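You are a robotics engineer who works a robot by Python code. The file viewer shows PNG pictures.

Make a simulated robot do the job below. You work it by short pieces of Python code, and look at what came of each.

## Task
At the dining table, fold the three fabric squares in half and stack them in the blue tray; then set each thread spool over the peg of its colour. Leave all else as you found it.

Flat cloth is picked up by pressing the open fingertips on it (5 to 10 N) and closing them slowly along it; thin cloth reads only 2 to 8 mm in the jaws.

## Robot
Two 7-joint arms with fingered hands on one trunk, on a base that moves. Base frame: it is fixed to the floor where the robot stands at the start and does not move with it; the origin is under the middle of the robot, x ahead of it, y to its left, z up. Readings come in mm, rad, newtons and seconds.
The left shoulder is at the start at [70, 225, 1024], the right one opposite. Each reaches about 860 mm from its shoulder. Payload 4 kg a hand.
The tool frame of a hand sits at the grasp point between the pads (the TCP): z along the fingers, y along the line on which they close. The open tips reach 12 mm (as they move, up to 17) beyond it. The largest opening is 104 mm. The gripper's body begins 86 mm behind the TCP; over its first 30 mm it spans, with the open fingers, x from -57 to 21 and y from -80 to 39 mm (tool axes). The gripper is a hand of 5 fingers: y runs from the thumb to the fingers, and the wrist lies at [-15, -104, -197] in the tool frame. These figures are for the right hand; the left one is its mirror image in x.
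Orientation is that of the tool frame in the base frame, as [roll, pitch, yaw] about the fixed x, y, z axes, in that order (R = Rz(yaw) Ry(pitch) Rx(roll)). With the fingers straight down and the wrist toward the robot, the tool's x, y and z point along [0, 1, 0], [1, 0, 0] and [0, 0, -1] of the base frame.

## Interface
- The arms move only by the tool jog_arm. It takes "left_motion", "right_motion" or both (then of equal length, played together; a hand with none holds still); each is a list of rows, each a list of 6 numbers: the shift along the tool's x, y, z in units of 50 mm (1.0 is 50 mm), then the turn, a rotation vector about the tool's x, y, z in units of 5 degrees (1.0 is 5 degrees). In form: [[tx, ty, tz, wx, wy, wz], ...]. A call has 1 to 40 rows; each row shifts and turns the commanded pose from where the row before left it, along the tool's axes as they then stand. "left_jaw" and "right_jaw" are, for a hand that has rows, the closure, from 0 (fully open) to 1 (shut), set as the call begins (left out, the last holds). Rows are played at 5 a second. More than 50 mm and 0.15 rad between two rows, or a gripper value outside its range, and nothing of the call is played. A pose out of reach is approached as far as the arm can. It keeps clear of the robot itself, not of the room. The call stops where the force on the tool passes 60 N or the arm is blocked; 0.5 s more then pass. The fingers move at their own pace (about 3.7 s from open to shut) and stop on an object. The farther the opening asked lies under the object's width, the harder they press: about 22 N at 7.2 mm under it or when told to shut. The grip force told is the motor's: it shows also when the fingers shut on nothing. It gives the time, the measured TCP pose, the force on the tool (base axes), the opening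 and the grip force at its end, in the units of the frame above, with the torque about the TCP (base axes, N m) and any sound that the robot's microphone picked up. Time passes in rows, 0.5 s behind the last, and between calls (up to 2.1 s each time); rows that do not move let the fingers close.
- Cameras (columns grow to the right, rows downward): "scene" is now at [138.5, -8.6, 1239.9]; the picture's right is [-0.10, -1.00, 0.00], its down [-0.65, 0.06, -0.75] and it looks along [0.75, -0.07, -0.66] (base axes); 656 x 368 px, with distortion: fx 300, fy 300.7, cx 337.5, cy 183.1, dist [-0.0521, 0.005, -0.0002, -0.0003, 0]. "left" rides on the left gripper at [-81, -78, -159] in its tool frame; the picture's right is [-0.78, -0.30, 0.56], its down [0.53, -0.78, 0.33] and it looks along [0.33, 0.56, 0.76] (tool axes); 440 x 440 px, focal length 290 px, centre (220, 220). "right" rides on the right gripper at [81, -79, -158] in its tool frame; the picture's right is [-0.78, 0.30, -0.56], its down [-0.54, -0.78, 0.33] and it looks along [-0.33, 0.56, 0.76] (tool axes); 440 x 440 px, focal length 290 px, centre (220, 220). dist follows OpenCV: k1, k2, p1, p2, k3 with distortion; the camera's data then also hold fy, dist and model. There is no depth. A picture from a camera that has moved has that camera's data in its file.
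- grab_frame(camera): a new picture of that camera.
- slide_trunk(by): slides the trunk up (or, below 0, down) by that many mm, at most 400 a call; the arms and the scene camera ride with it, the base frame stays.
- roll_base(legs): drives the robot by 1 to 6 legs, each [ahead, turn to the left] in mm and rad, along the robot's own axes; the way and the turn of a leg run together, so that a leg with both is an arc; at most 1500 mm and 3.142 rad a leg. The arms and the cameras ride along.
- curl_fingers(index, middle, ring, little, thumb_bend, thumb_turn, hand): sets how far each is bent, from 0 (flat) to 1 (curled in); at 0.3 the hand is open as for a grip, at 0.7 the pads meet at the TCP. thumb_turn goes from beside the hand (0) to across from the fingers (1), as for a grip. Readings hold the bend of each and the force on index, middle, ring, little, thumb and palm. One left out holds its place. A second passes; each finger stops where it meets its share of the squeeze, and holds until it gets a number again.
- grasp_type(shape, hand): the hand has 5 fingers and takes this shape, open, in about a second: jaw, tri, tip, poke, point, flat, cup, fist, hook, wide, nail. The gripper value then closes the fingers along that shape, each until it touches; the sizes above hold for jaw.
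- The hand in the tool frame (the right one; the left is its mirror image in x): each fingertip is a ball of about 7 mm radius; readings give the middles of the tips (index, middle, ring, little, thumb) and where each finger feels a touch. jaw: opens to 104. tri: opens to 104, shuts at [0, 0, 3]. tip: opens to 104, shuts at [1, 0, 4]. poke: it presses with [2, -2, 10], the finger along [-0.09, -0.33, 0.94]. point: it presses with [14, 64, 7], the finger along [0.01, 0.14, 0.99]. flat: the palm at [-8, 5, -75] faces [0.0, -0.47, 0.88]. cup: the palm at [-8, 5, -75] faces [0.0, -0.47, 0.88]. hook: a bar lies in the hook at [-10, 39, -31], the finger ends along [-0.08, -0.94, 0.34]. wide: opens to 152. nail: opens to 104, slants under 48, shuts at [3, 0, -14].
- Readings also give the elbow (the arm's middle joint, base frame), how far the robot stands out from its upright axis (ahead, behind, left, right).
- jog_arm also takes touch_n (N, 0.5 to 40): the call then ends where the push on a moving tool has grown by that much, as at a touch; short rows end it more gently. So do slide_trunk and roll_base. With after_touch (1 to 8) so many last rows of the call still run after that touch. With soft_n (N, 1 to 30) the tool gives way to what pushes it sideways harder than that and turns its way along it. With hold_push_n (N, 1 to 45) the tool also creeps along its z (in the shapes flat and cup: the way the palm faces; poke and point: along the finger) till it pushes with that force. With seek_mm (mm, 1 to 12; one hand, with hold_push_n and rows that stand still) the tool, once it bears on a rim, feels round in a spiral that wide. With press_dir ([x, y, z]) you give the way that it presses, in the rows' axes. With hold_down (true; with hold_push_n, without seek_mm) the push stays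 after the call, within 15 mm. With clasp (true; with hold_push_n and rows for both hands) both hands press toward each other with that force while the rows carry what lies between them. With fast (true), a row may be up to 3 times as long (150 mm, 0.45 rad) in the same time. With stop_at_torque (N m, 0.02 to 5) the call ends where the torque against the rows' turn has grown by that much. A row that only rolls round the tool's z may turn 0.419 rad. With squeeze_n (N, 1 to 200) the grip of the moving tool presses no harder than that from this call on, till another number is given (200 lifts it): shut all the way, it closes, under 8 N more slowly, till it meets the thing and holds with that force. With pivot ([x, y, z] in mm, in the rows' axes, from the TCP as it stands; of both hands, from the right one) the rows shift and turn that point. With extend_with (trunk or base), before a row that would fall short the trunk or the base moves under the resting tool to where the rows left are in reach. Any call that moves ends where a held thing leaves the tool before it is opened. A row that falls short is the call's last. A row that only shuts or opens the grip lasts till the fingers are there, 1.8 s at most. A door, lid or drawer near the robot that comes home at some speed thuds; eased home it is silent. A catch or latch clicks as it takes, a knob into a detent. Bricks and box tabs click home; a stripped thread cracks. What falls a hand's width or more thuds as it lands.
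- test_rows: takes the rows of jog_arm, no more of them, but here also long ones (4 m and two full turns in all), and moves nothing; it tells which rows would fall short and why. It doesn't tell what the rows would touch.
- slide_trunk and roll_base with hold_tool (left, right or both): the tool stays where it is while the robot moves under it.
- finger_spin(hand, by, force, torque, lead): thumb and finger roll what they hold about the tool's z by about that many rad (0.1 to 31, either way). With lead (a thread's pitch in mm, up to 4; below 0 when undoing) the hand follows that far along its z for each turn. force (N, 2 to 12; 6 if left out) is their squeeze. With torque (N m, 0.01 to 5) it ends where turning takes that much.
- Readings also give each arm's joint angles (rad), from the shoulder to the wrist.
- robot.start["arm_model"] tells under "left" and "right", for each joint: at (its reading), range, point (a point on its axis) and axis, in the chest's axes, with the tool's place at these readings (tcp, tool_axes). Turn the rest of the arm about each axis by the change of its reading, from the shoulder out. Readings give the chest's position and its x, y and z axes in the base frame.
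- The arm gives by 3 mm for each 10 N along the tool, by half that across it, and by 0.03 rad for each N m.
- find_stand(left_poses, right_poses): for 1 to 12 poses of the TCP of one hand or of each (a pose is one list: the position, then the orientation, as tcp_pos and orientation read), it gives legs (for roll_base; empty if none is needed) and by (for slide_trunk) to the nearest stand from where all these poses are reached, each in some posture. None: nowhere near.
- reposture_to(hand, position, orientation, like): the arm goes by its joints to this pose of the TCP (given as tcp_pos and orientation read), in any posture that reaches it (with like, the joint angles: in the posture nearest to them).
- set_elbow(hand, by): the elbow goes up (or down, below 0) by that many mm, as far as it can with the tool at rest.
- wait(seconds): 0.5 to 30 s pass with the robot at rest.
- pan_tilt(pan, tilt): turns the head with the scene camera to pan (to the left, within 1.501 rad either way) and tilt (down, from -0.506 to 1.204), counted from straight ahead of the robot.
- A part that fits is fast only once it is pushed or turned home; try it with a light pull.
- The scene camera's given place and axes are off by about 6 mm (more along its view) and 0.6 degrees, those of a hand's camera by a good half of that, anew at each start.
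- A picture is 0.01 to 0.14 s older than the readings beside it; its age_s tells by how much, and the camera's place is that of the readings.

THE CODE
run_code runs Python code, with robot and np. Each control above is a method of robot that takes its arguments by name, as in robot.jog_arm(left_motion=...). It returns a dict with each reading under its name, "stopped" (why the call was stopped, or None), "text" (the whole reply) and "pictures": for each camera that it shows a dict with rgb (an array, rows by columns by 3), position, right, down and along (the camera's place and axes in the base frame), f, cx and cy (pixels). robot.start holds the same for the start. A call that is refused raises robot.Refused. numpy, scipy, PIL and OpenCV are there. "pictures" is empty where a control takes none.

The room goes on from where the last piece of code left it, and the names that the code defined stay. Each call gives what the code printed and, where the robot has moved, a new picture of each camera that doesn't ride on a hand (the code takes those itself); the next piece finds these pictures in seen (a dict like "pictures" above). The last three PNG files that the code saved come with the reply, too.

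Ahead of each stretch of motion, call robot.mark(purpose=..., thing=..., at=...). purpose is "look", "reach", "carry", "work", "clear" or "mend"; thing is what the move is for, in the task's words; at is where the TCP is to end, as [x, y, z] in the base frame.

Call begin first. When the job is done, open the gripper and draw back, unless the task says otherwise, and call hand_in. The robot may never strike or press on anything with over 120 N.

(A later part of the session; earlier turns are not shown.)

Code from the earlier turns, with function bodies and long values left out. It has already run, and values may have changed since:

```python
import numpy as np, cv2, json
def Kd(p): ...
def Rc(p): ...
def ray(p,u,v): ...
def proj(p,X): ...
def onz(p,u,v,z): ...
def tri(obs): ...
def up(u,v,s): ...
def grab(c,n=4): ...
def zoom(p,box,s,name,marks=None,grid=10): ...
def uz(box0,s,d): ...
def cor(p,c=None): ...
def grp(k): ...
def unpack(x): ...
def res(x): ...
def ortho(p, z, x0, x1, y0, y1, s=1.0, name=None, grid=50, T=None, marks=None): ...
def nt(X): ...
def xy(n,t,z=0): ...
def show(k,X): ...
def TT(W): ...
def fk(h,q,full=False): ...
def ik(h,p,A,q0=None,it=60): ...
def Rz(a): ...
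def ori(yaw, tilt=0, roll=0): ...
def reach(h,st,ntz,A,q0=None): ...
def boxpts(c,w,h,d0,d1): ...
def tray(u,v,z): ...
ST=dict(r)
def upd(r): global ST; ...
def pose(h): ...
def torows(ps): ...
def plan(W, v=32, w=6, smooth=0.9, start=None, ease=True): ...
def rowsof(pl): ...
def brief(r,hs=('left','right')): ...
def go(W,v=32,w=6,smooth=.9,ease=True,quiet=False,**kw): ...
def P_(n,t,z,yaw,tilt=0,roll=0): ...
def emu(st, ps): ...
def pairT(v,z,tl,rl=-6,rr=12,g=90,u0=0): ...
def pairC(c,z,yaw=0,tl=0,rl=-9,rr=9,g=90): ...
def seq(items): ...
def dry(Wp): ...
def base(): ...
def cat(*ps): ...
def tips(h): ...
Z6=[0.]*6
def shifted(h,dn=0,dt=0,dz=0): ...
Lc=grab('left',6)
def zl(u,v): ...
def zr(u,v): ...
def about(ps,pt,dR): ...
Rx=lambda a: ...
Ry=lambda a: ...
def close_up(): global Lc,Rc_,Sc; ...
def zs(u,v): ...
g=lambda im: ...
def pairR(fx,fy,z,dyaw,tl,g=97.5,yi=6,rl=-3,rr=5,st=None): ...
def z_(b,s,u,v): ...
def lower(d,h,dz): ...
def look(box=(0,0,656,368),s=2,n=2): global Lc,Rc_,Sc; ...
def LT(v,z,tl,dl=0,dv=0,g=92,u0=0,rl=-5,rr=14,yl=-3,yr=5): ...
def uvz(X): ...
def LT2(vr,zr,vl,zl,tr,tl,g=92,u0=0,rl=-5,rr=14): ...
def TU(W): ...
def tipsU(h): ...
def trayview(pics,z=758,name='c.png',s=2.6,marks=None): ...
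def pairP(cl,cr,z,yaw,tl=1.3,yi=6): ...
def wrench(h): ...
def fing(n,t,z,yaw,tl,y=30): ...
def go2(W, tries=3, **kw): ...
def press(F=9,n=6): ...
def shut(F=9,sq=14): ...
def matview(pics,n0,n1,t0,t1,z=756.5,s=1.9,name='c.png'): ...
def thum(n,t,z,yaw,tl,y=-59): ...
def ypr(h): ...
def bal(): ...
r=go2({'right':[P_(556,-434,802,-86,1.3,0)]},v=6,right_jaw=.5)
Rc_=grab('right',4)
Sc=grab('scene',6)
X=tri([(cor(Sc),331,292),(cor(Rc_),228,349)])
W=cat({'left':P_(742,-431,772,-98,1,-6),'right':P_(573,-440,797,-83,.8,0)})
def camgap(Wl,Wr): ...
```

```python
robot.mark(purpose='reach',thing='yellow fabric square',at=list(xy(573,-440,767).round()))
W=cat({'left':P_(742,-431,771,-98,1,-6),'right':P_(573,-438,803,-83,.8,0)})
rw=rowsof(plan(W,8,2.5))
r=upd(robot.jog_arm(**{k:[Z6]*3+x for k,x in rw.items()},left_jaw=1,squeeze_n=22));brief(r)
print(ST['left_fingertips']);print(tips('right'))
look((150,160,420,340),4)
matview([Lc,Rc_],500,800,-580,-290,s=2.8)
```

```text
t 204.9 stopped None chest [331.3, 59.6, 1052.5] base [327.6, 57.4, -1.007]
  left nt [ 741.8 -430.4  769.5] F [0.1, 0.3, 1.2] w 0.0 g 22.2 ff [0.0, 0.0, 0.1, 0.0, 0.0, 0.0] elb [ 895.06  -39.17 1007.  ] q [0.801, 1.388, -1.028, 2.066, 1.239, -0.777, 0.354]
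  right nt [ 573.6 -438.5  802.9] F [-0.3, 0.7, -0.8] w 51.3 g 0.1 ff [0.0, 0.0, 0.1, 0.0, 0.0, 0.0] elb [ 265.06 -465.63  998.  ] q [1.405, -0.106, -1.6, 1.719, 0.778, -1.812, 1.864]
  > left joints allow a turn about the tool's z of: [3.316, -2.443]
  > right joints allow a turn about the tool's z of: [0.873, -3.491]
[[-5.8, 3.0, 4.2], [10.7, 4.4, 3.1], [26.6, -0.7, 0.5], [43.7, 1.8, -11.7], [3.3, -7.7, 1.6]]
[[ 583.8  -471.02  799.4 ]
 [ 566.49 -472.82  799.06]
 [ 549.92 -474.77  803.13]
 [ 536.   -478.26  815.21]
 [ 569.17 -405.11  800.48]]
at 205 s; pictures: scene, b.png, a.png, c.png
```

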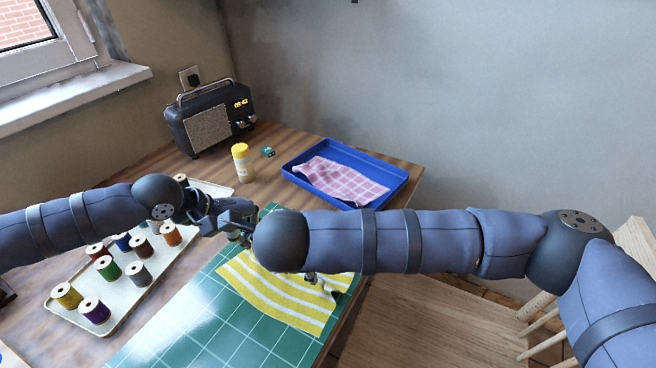

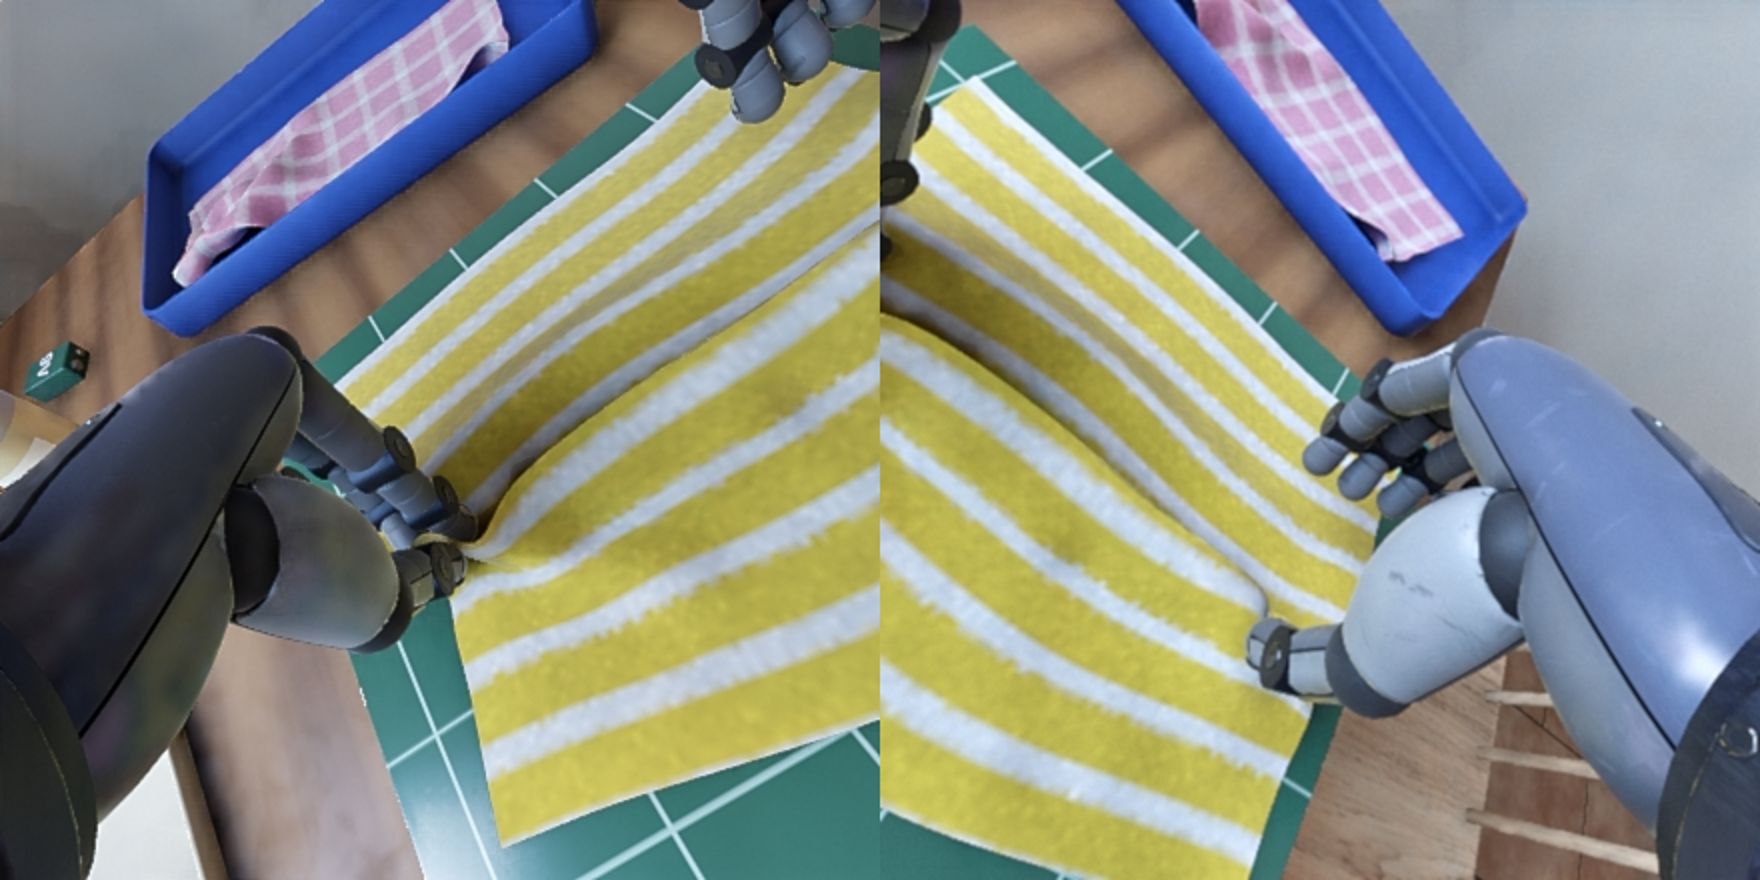

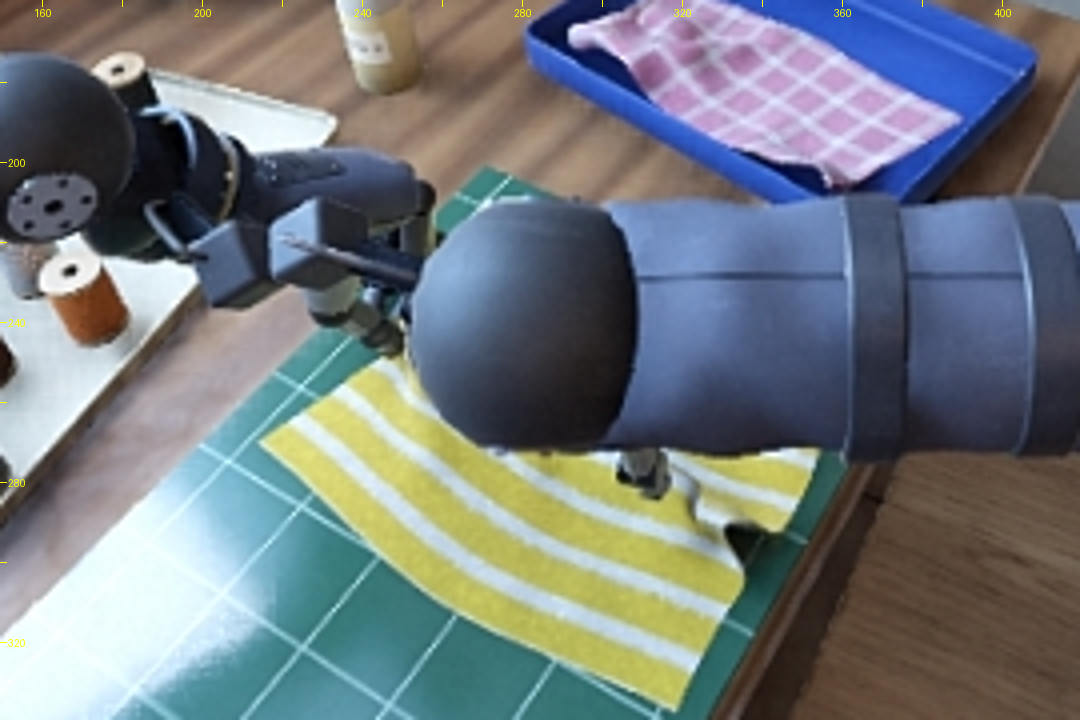

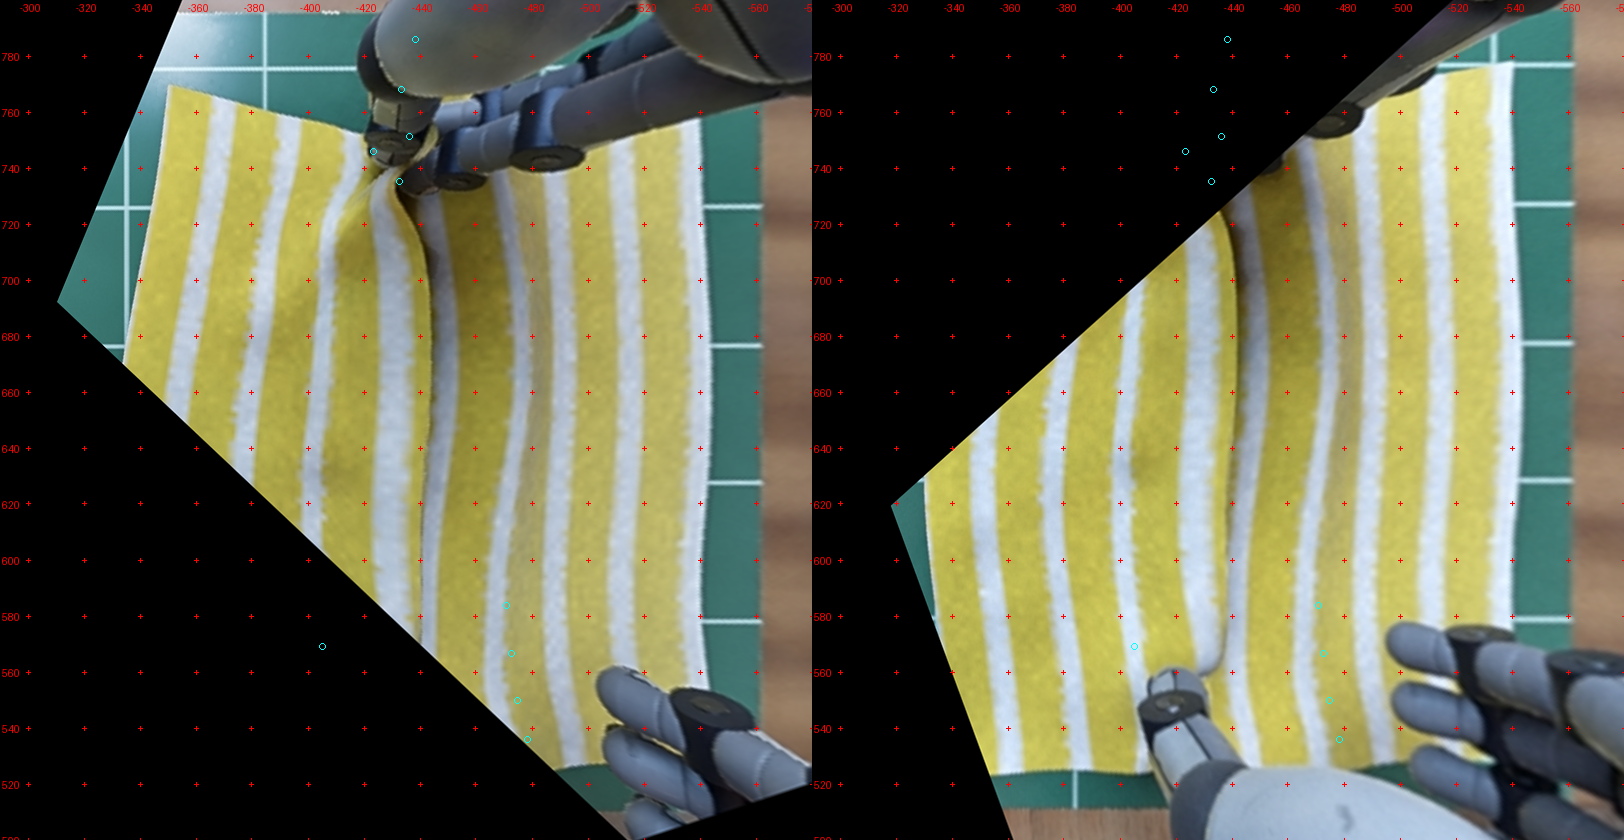

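```python
r=go({'right':[P_(574,-440.5,768.5,-83,.9,0)]},v=7,right_jaw=1-41/104,quiet=True)
w0=wrench('right')
r=upd(robot.jog_arm(right_motion=[Z6]*5,hold_push_n=8.5));brief(r)
f_,t_=wrench('right');print(f_-w0[0],t_-w0[1],1000*(t_-w0[1])[0]/(f_-w0[0])[2],ypr('right'));print(tips('right'))
look((150,160,420,340),4)
```

```text
t 208.1 stopped None chest [330.7, 60.0, 1052.5] base [327.6, 57.4, -1.007]
  left nt [ 741.6 -430.3  769.7] F [0.8, 0.2, 1.0] w 0.0 g 21.7 ff [0.1, 0.0, 0.0, 0.1, 0.0, 0.0] elb [ 895.06  -39.17 1006.  ] q [0.801, 1.388, -1.028, 2.065, 1.237, -0.777, 0.354]
  right nt [ 574.6 -440.5  767.6] F [-1.2, 1.7, 8.8] w 41.1 g 0.1 ff [0.1, 0.1, 0.2, 0.0, 0.0, 0.0] elb [ 262.82 -462.81  981.  ] q [1.356, -0.105, -1.665, 1.689, 0.724, -1.752, 1.894]
  > left_mean force: [0.36, 0.22, 0.84]
  > right_mean force: [-0.72, 0.8, 7.09]
  > right joints allow a turn about the tool's z of: [0.873, -3.316]
[ 0.58 -1.27 -6.93] [ 0.14 -0.19  0.14] -20.613337368437207 (np.float64(-83.16), np.float64(1.01), np.float64(0.29))
[[ 584.03 -466.29  763.9 ]
 [ 566.3  -468.81  764.52]
 [ 550.17 -473.01  767.38]
 [ 535.55 -475.05  779.91]
 [ 569.91 -411.67  764.38]]
at 208 s; pictures: scene, b.png, a.png
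```

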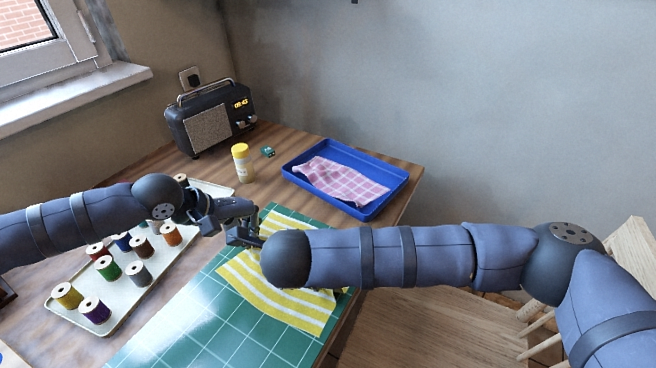

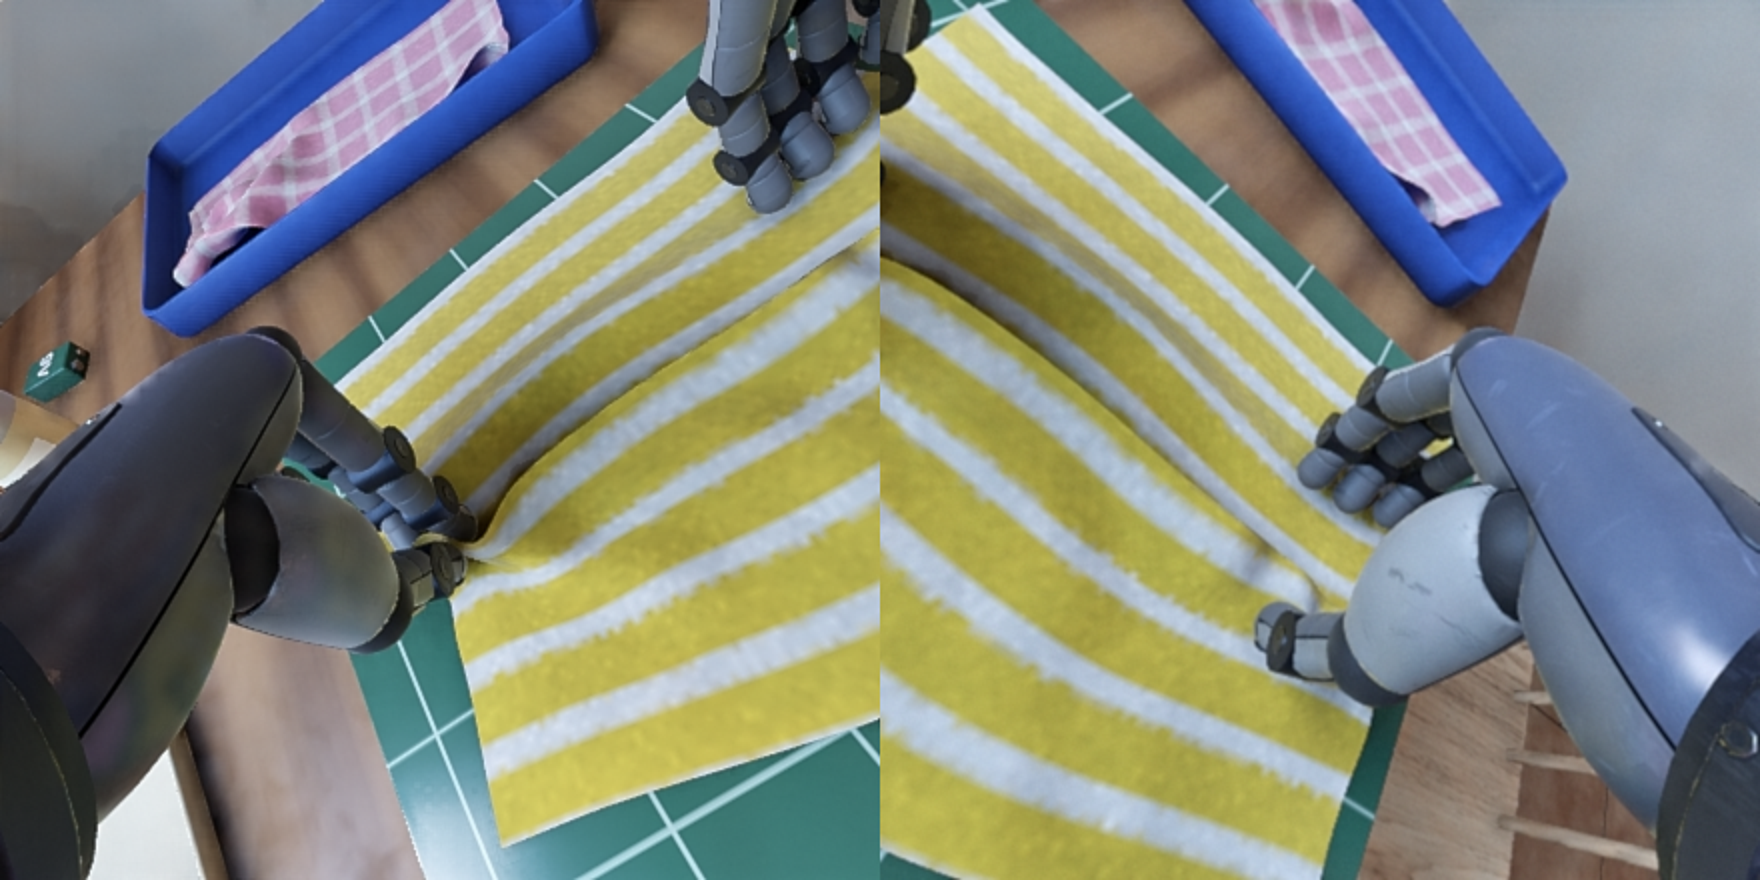

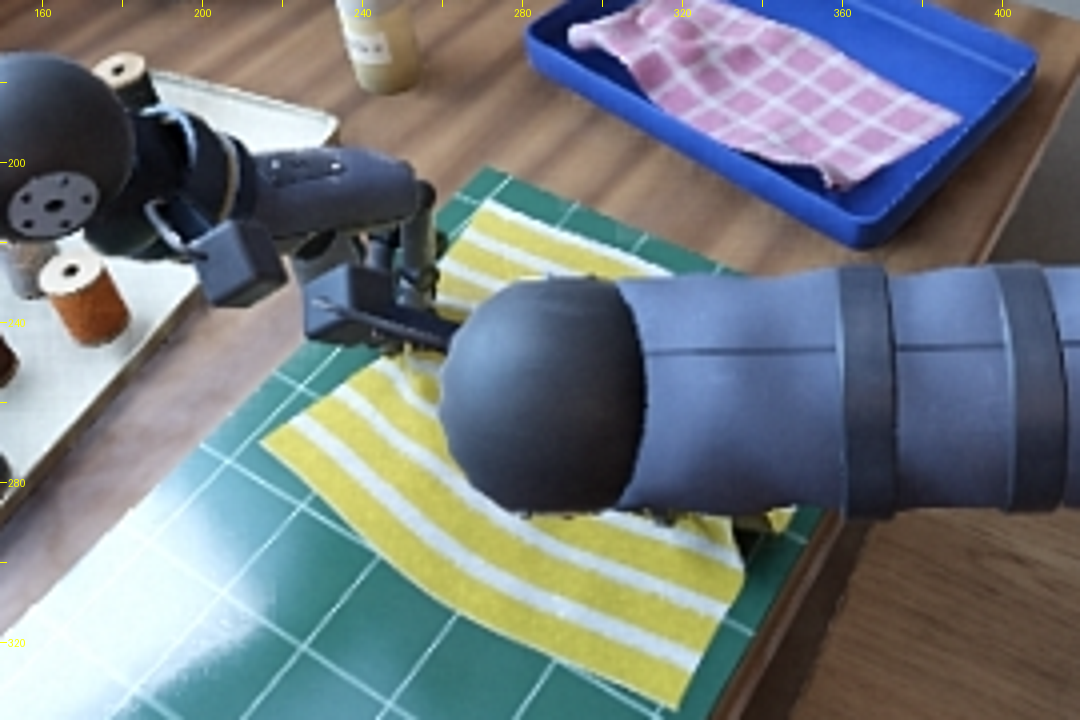

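```python
robot.mark(purpose='work',thing='yellow fabric square',at=list(xy(574,-440,767).round()))
for i in range(3):
    r=upd(robot.jog_arm(right_motion=[Z6]*8,right_jaw=1,hold_push_n=8,squeeze_n=22));brief(r)
    if not r['stopped']:break
print(ST['left_fingertips'],ST['right_fingertips'])
look((150,160,420,340),4)
matview([Lc,Rc_],500,800,-580,-290,s=2.8)
```

```text
t 212.1 stopped stopped in row 4 (right hand): the held thing left the tool; the commanded pose is now the measured one chest [330.8, 59.7, 1052.4] base [327.6, 57.4, -1.007]
  left nt [ 741.5 -430.3  769.9] F [0.1, 1.6, 0.6] w 0.0 g 22.3 ff [0.0, 0.0, 0.1, 0.1, 0.0, 0.0] elb [ 895.06  -39.17 1006.  ] q [0.801, 1.388, -1.028, 2.066, 1.239, -0.778, 0.354]
  right nt [ 573.7 -439.8  766.9] F [-2.3, 0.9, 2.4] w 0.0 g 22.2 ff [0.0, 0.0, 0.1, 0.1, 0.1, 0.1] elb [ 264.08 -462.16  980.  ] q [1.354, -0.106, -1.669, 1.691, 0.719, -1.761, 1.897]
  > left_mean force: [0.67, 1.01, 0.45]
  > right_mean force: [-1.23, 2.84, 7.58]
  > right joints allow a turn about the tool's z of: [0.873, -3.316]
  > stopped in row 4 (right hand): the held thing left the tool; the commanded pose is now the measured one
t 213.8 stopped None chest [331.0, 60.0, 1052.5] base [327.6, 57.4, -1.007]
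  left nt [ 741.6 -430.3  769.8] F [0.2, 1.5, 1.3] w 0.0 g 21.9 ff [0.0, 0.1, 0.0, 0.1, 0.0, 0.0] elb [ 895.06  -39.17 1006.  ] q [0.801, 1.388, -1.028, 2.065, 1.237, -0.777, 0.354]
  right nt [ 575.9 -440.4  766.3] F [0.9, 0.7, 8.0] w 0.0 g 22.0 ff [0.0, 0.1, 0.1, 0.1, 0.0, 0.0] elb [ 265.03 -462.47  980.  ] q [1.351, -0.11, -1.67, 1.686, 0.714, -1.756, 1.897]
  > left_mean force: [-0.04, 1.38, 1.08]
  > right_mean force: [0.6, 0.61, 6.77]
  > right joints allow a turn about the tool's z of: [0.873, -3.316]
[[-5.8, 3.0, 4.2], [10.7, 4.4, 3.1], [26.6, -0.7, 0.5], [43.7, 1.8, -11.7], [3.3, -7.7, 1.6]] [[6.7, -1.9, 2.6], [-12.6, -1.0, 3.5], [-28.0, 0.6, 0.6], [-43.3, 1.2, -12.3], [-2.9, -3.5, 0.6]]
at 214 s; pictures: scene, b.png, a.png, c.png
```

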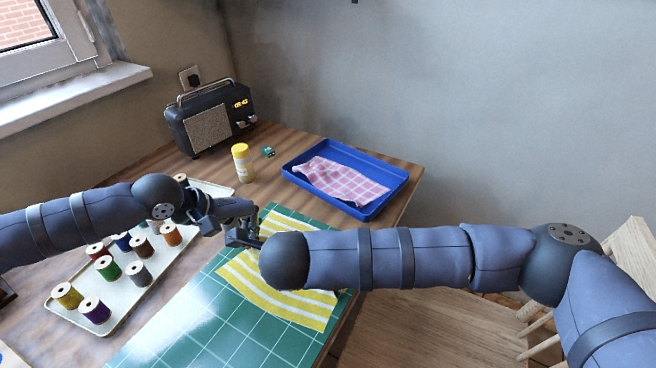

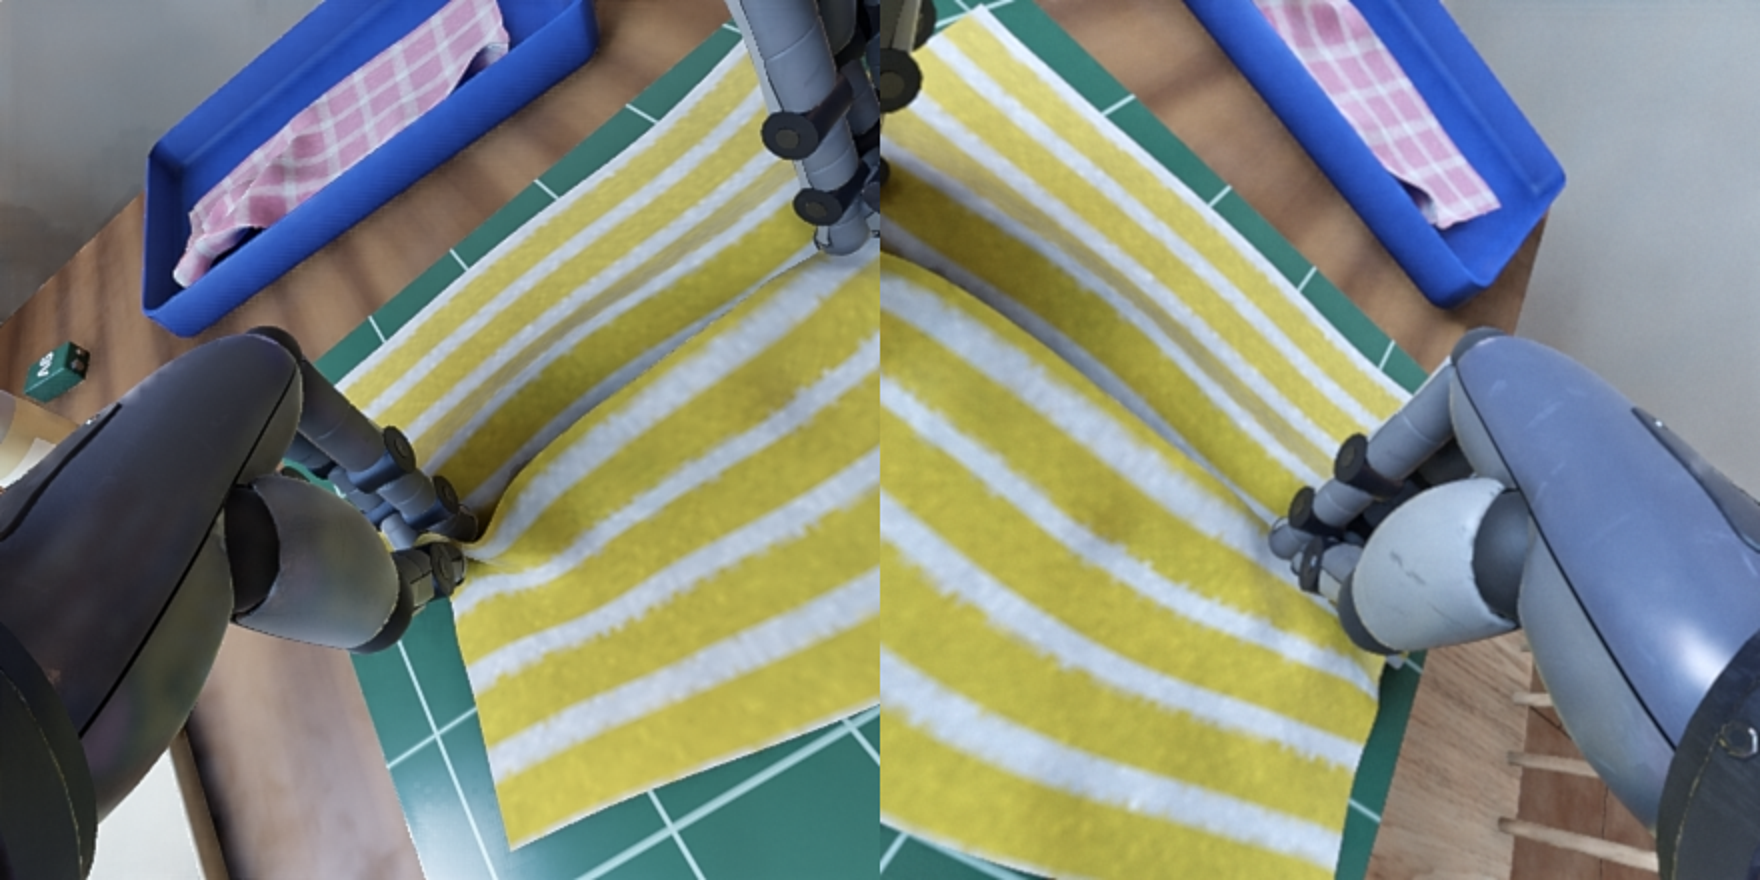

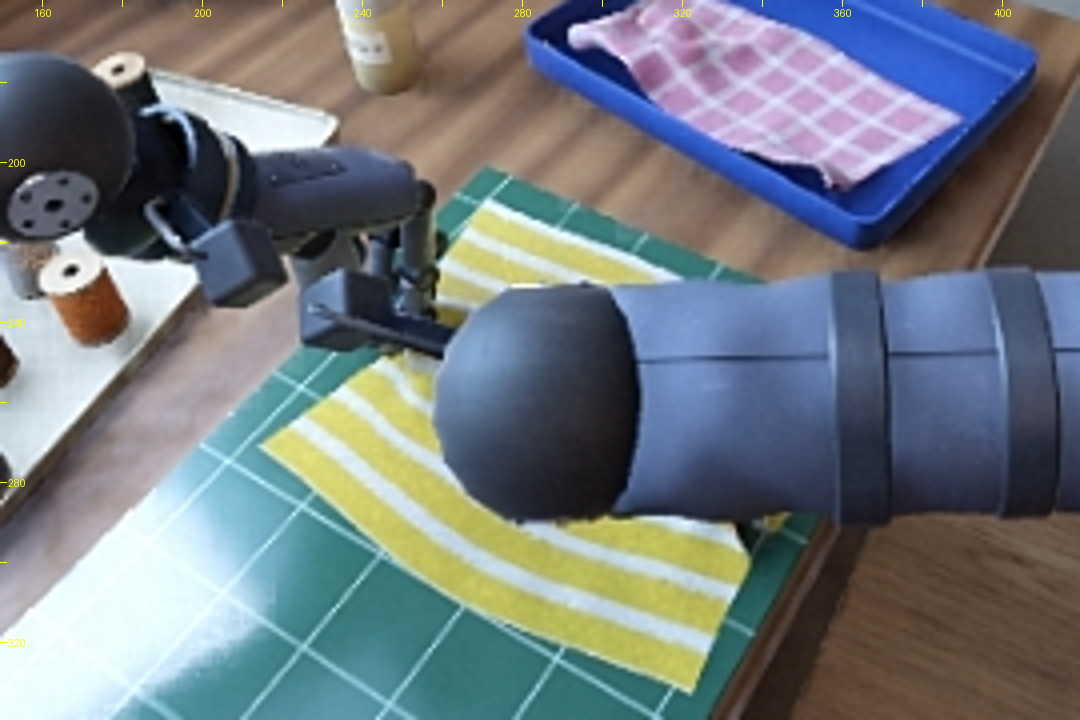

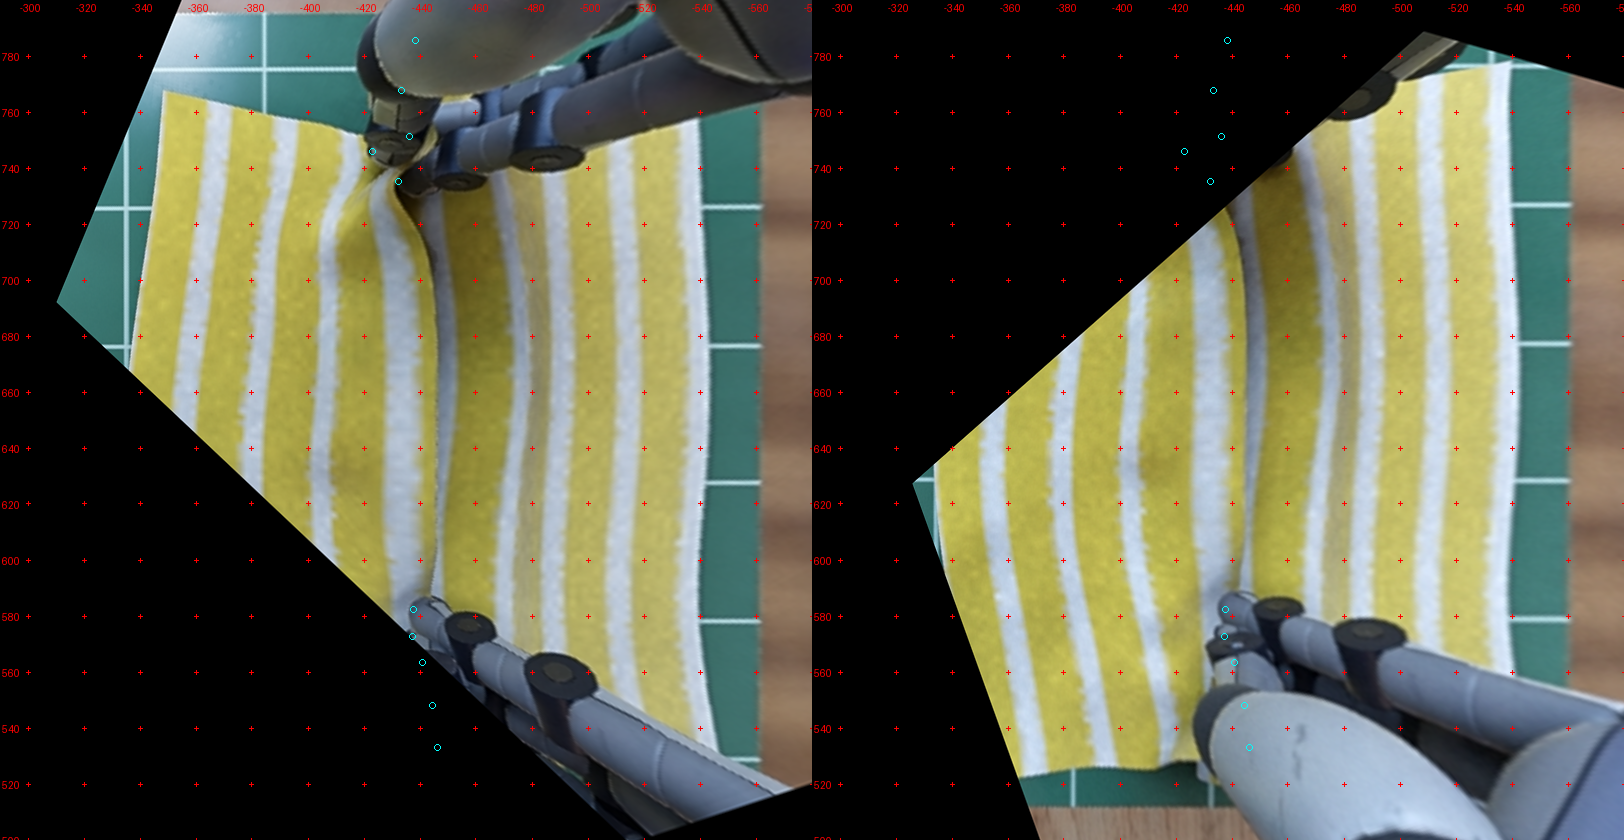

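```python
robot.mark(purpose='mend',thing='yellow fabric square',at=list(xy(742,-431,820).round()))
r=go2(cat({'left':P_(742,-431,820,-98,1,-6),'right':P_(572,-440,818,-83,1,0)}),v=9);brief(r)
print(ST['left_fingertips'],ST['right_fingertips'])
look((150,160,420,340),4)
```

```text
t 215.9 stopped None chest [331.4, 59.5, 1052.5] base [327.6, 57.4, -1.007]
  left nt [ 742.4 -431.5  820. ] F [-0.8, 0.9, -2.1] w 0.0 g 21.9 ff [0.0, 0.1, 0.0, 0.1, 0.1, 0.0] elb [ 896.93  -36.62 1018.  ] q [0.881, 1.41, -0.956, 2.096, 1.344, -0.897, 0.335]
  right nt [ 570.7 -440.7  813.8] F [-0.7, 0.7, 0.0] w 1.7 g 3.5 ff [0.0, 0.0, 0.0, 0.0, 0.1, 0.0] elb [ 262.24 -467.87 1000.  ] q [1.41, -0.098, -1.571, 1.731, 0.785, -1.836, 1.855]
  > left joints allow a turn about the tool's z of: [3.316, -2.443]
  > right joints allow a turn about the tool's z of: [0.873, -3.491]
[[-5.8, 3.0, 4.2], [10.7, 4.4, 3.1], [26.6, -0.7, 0.5], [43.7, 1.8, -11.7], [3.3, -7.7, 1.6]] [[7.5, 3.2, 3.6], [-11.5, 2.9, 4.1], [-27.9, 3.9, 0.8], [-42.6, 6.6, -12.1], [-1.8, -5.5, 0.9]]
at 216 s; pictures: scene, b.png, a.png
```

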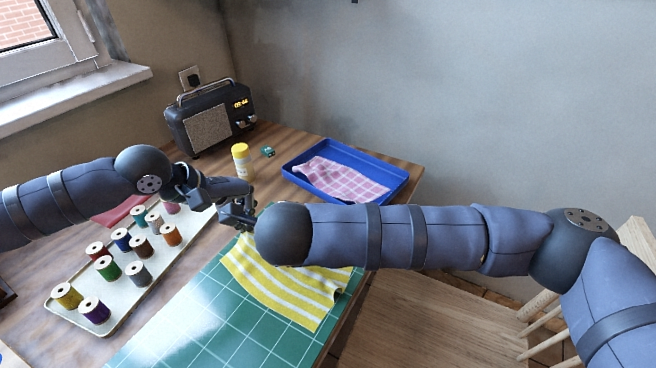

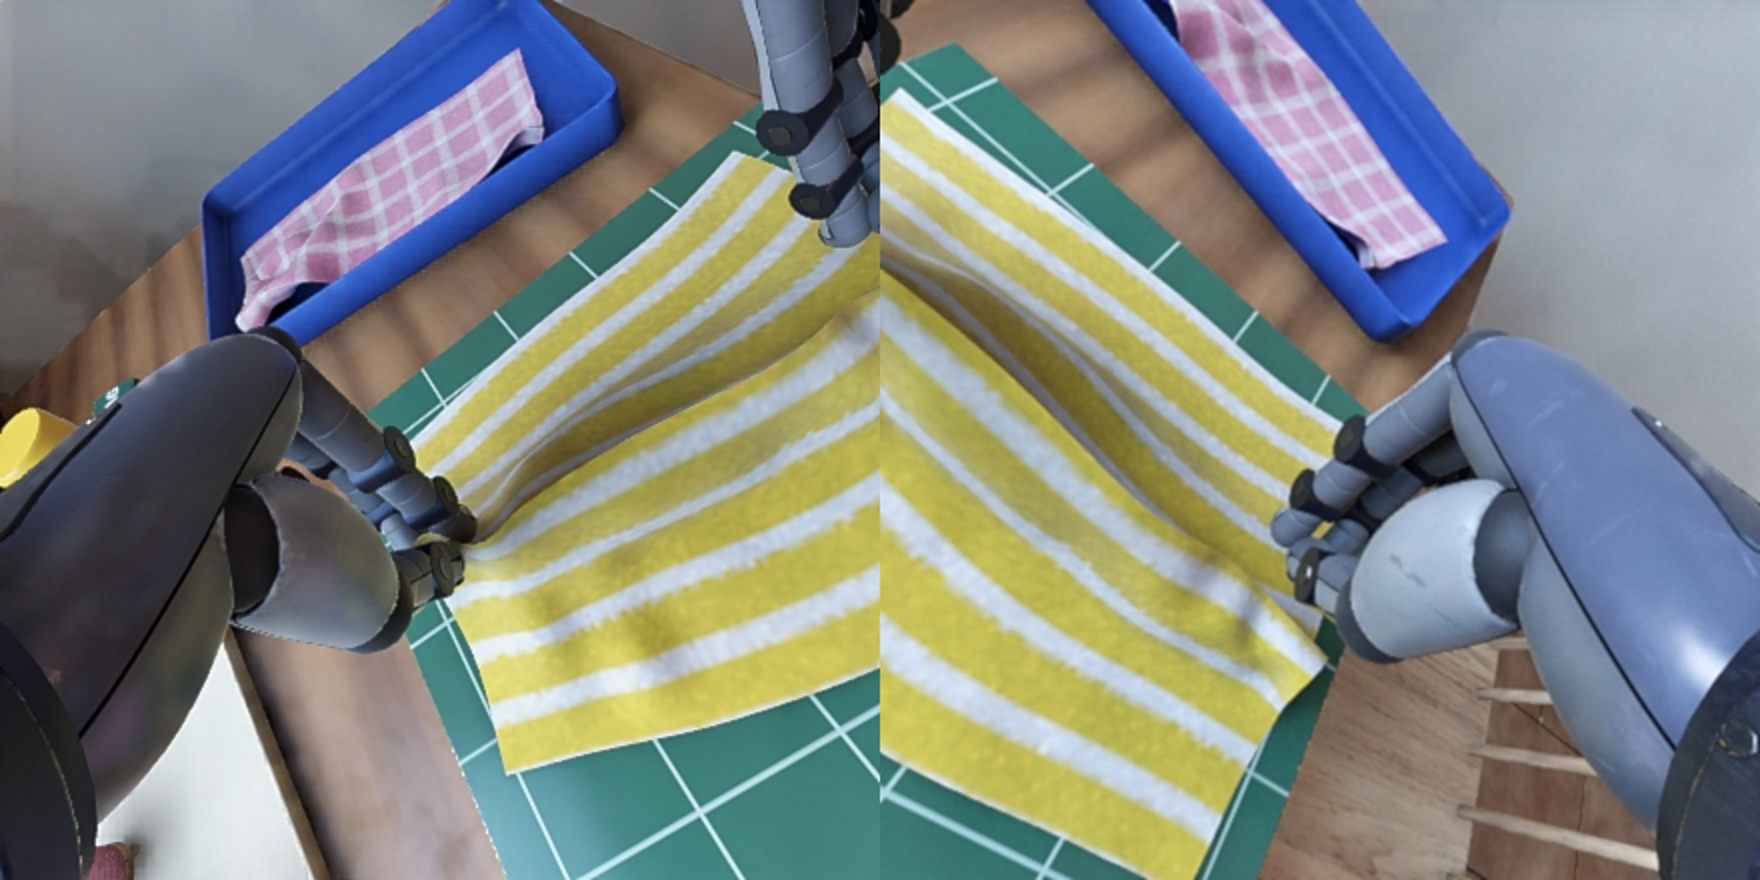

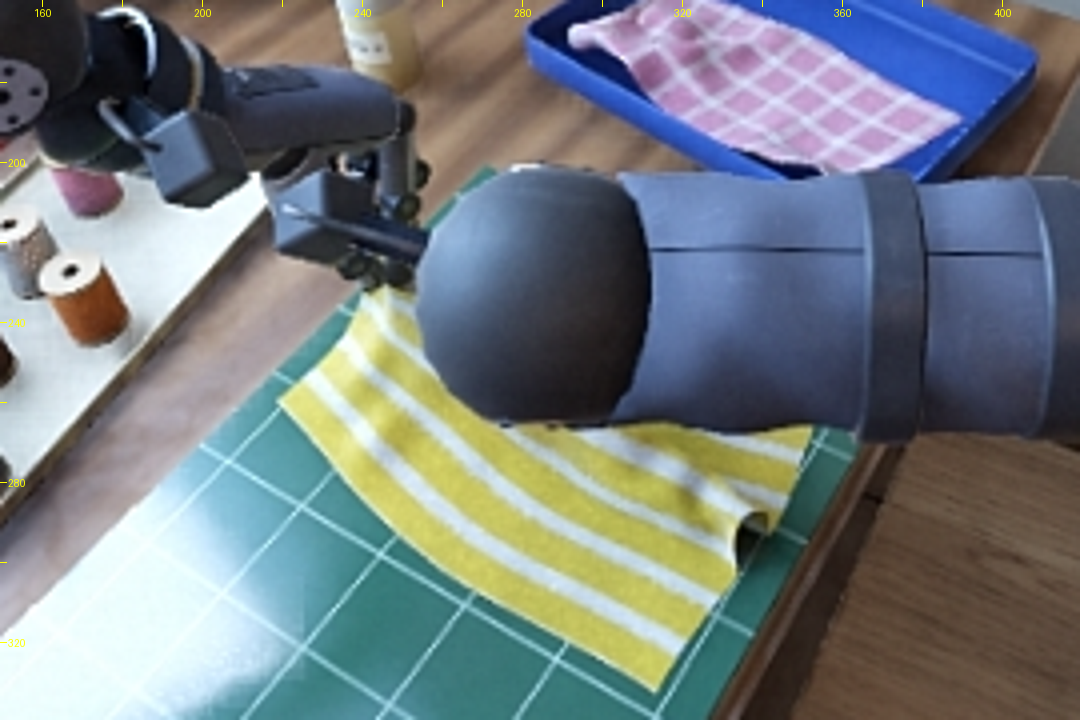

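```python
Rc_=grab('right',4);Sc=grab('scene',6)
zoom(Rc_,(110,240,270,400),6,'b.png',grid=10)
zoom(Sc,(295,260,360,320),14,'a.png',grid=5)
matview([Lc,Rc_],500,800,-580,-290,s=2.8)
```

```text
at 216 s; pictures: b.png, a.png, c.png
```

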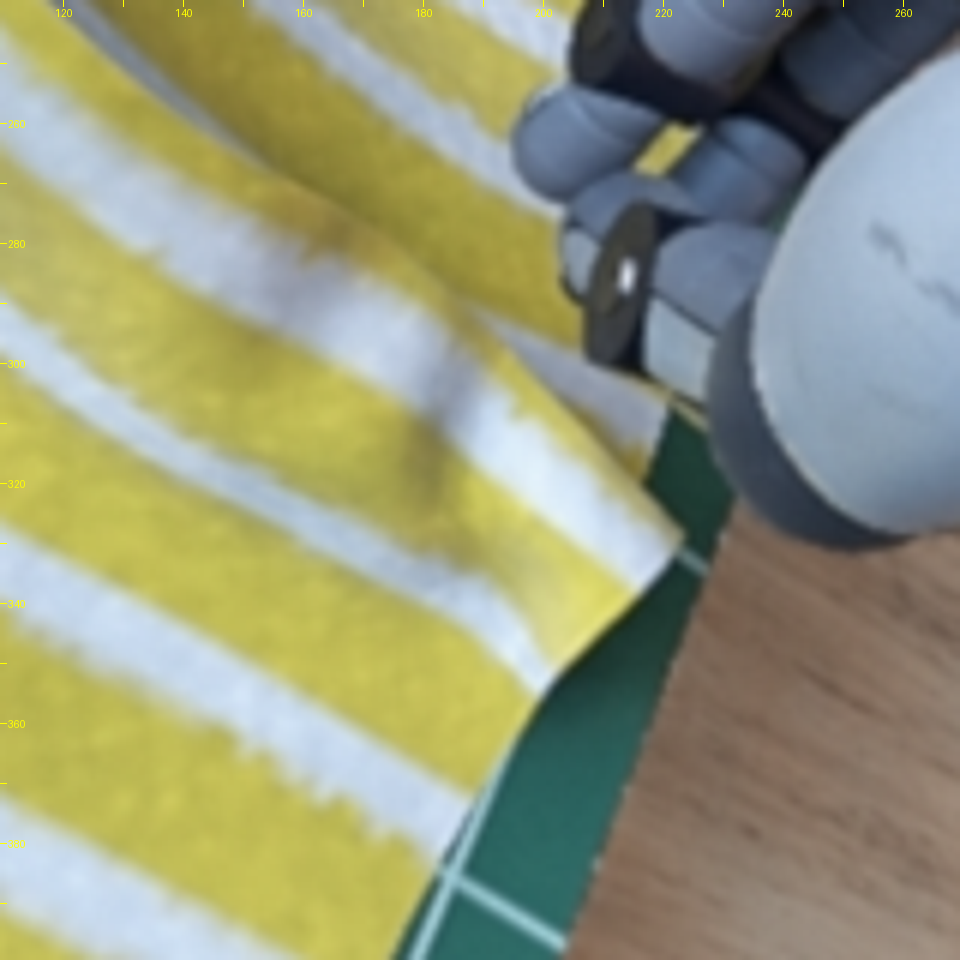

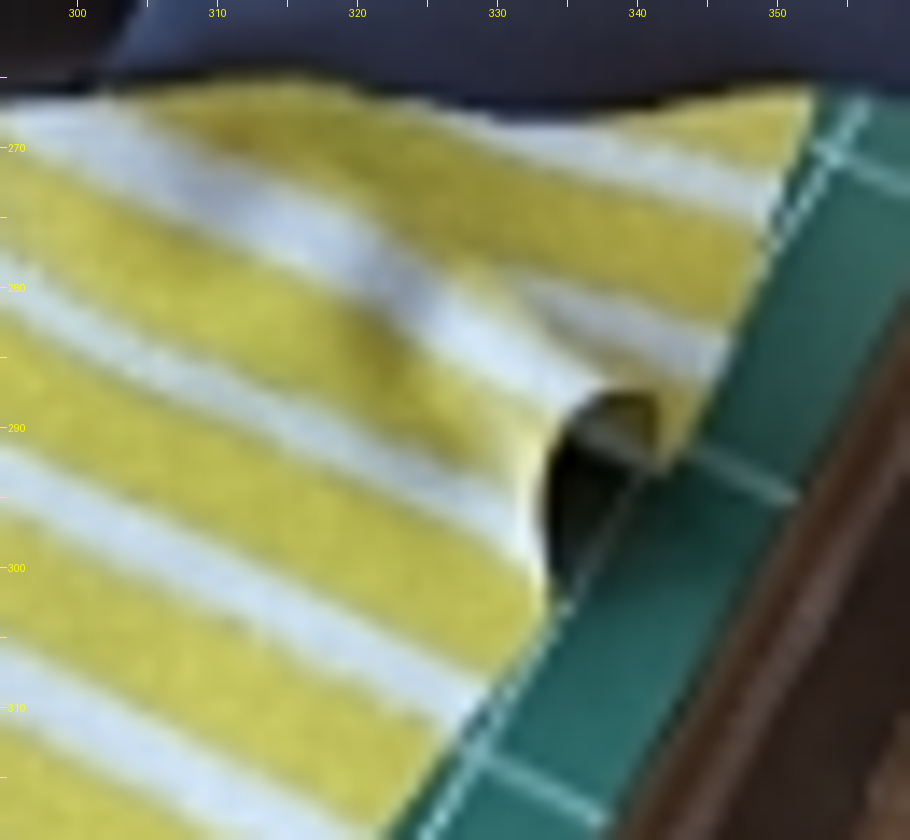

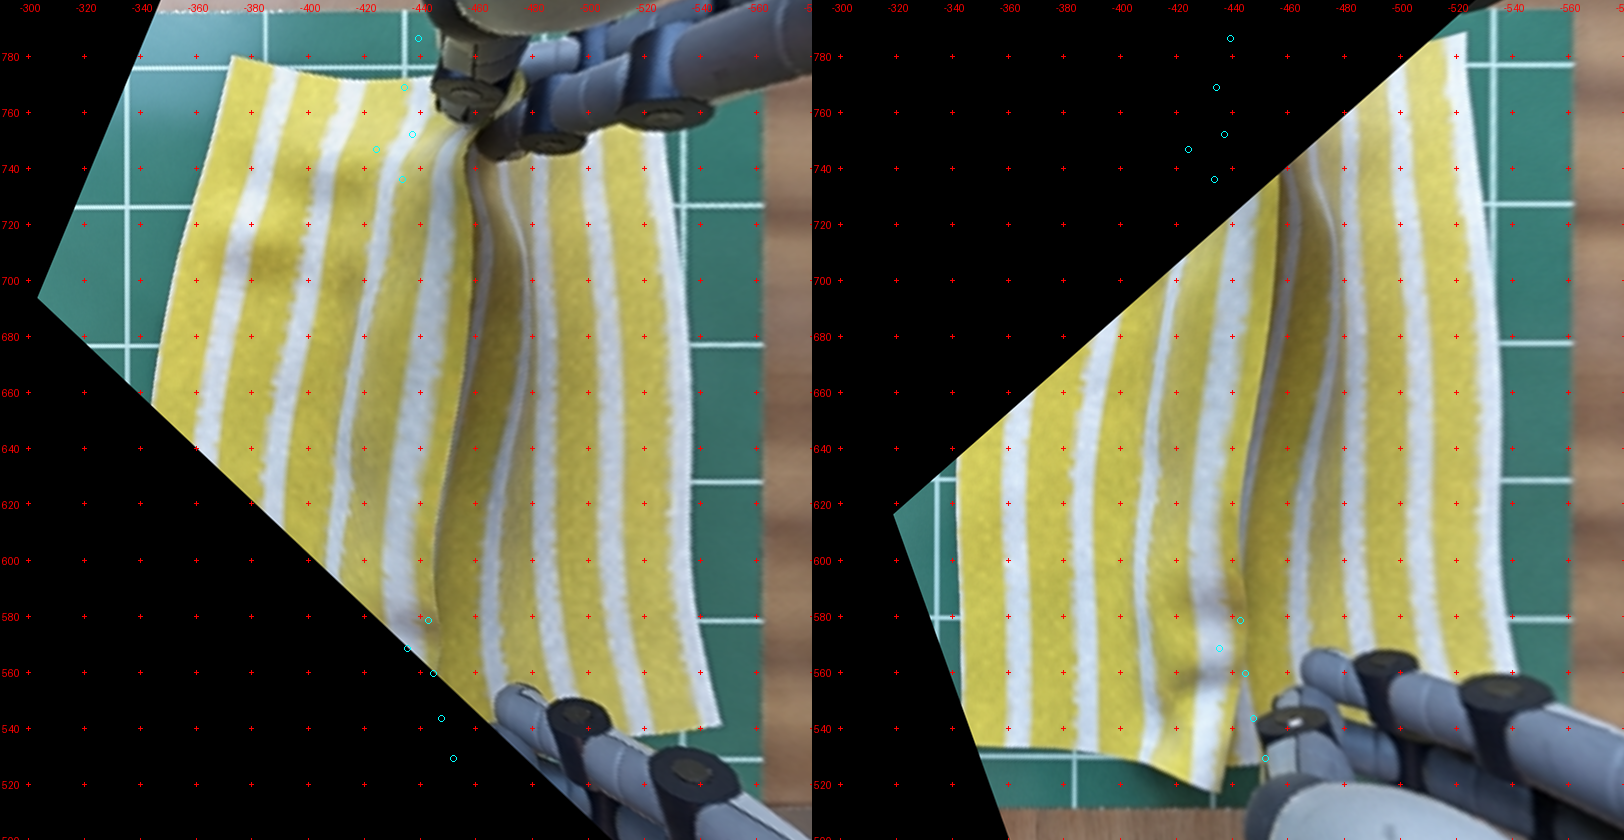

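```python
def T3(ob):
    X=tri(ob);return nt(X[0]).round(1) if isinstance(X,tuple) else nt(X).round(1)
S_,R_=cor(Sc),cor(Rc_)
print('w2',T3([(S_,328.5,310),(R_,186,378)]))
print('w3',T3([(S_,333.3,299.5),(R_,200.5,354)]))
print('w4 near',T3([(S_,335,289.5),(R_,216,338)]))
print('w4 far',T3([(S_,338.5,287.3),(R_,222.5,330)]))
print('w6',T3([(S_,345.7,285.5),(R_,220,310)]))
def onn(p,u,v,n):
    a=nt(onz(p,u,v,756));b=nt(onz(p,u,v,856));s=(n-a[0])/(b[0]-a[0]);return (a+s*(b-a)).round(1)
for uv in [(333.5,302),(333.3,297),(333.5,293),(335,289.5),(338,287.4),(341,288),(341.5,291),(341.5,293.5),(344,290)]:print(uv,onn(S_,*uv,532))
```

```text
w2 [ 532.  -387.9  757.2]
w3 [ 532.4 -405.8  764.4]
w4 near [ 534.5 -416.6  780.6]
w4 far [ 531.4 -424.3  779.6]
w6 [ 527.9 -445.8  757.2]
(333.5, 302) [ 532.  -405.4  756.3]
(333.3, 297) [ 532.  -405.4  773.9]
(333.5, 293) [ 532.  -406.6  785.6]
(335, 289.5) [ 532.  -412.1  788.9]
(338, 287.4) [ 532.  -422.7  780. ]
(341, 288) [ 532.  -433.8  761.4]
(341.5, 291) [ 532.  -435.7  747.9]
(341.5, 293.5) [ 532.  -435.7  738.9]
(344, 290) [ 532.  -445.8  736.2]
at 216 s; pictures: none, as the robot has not moved
```

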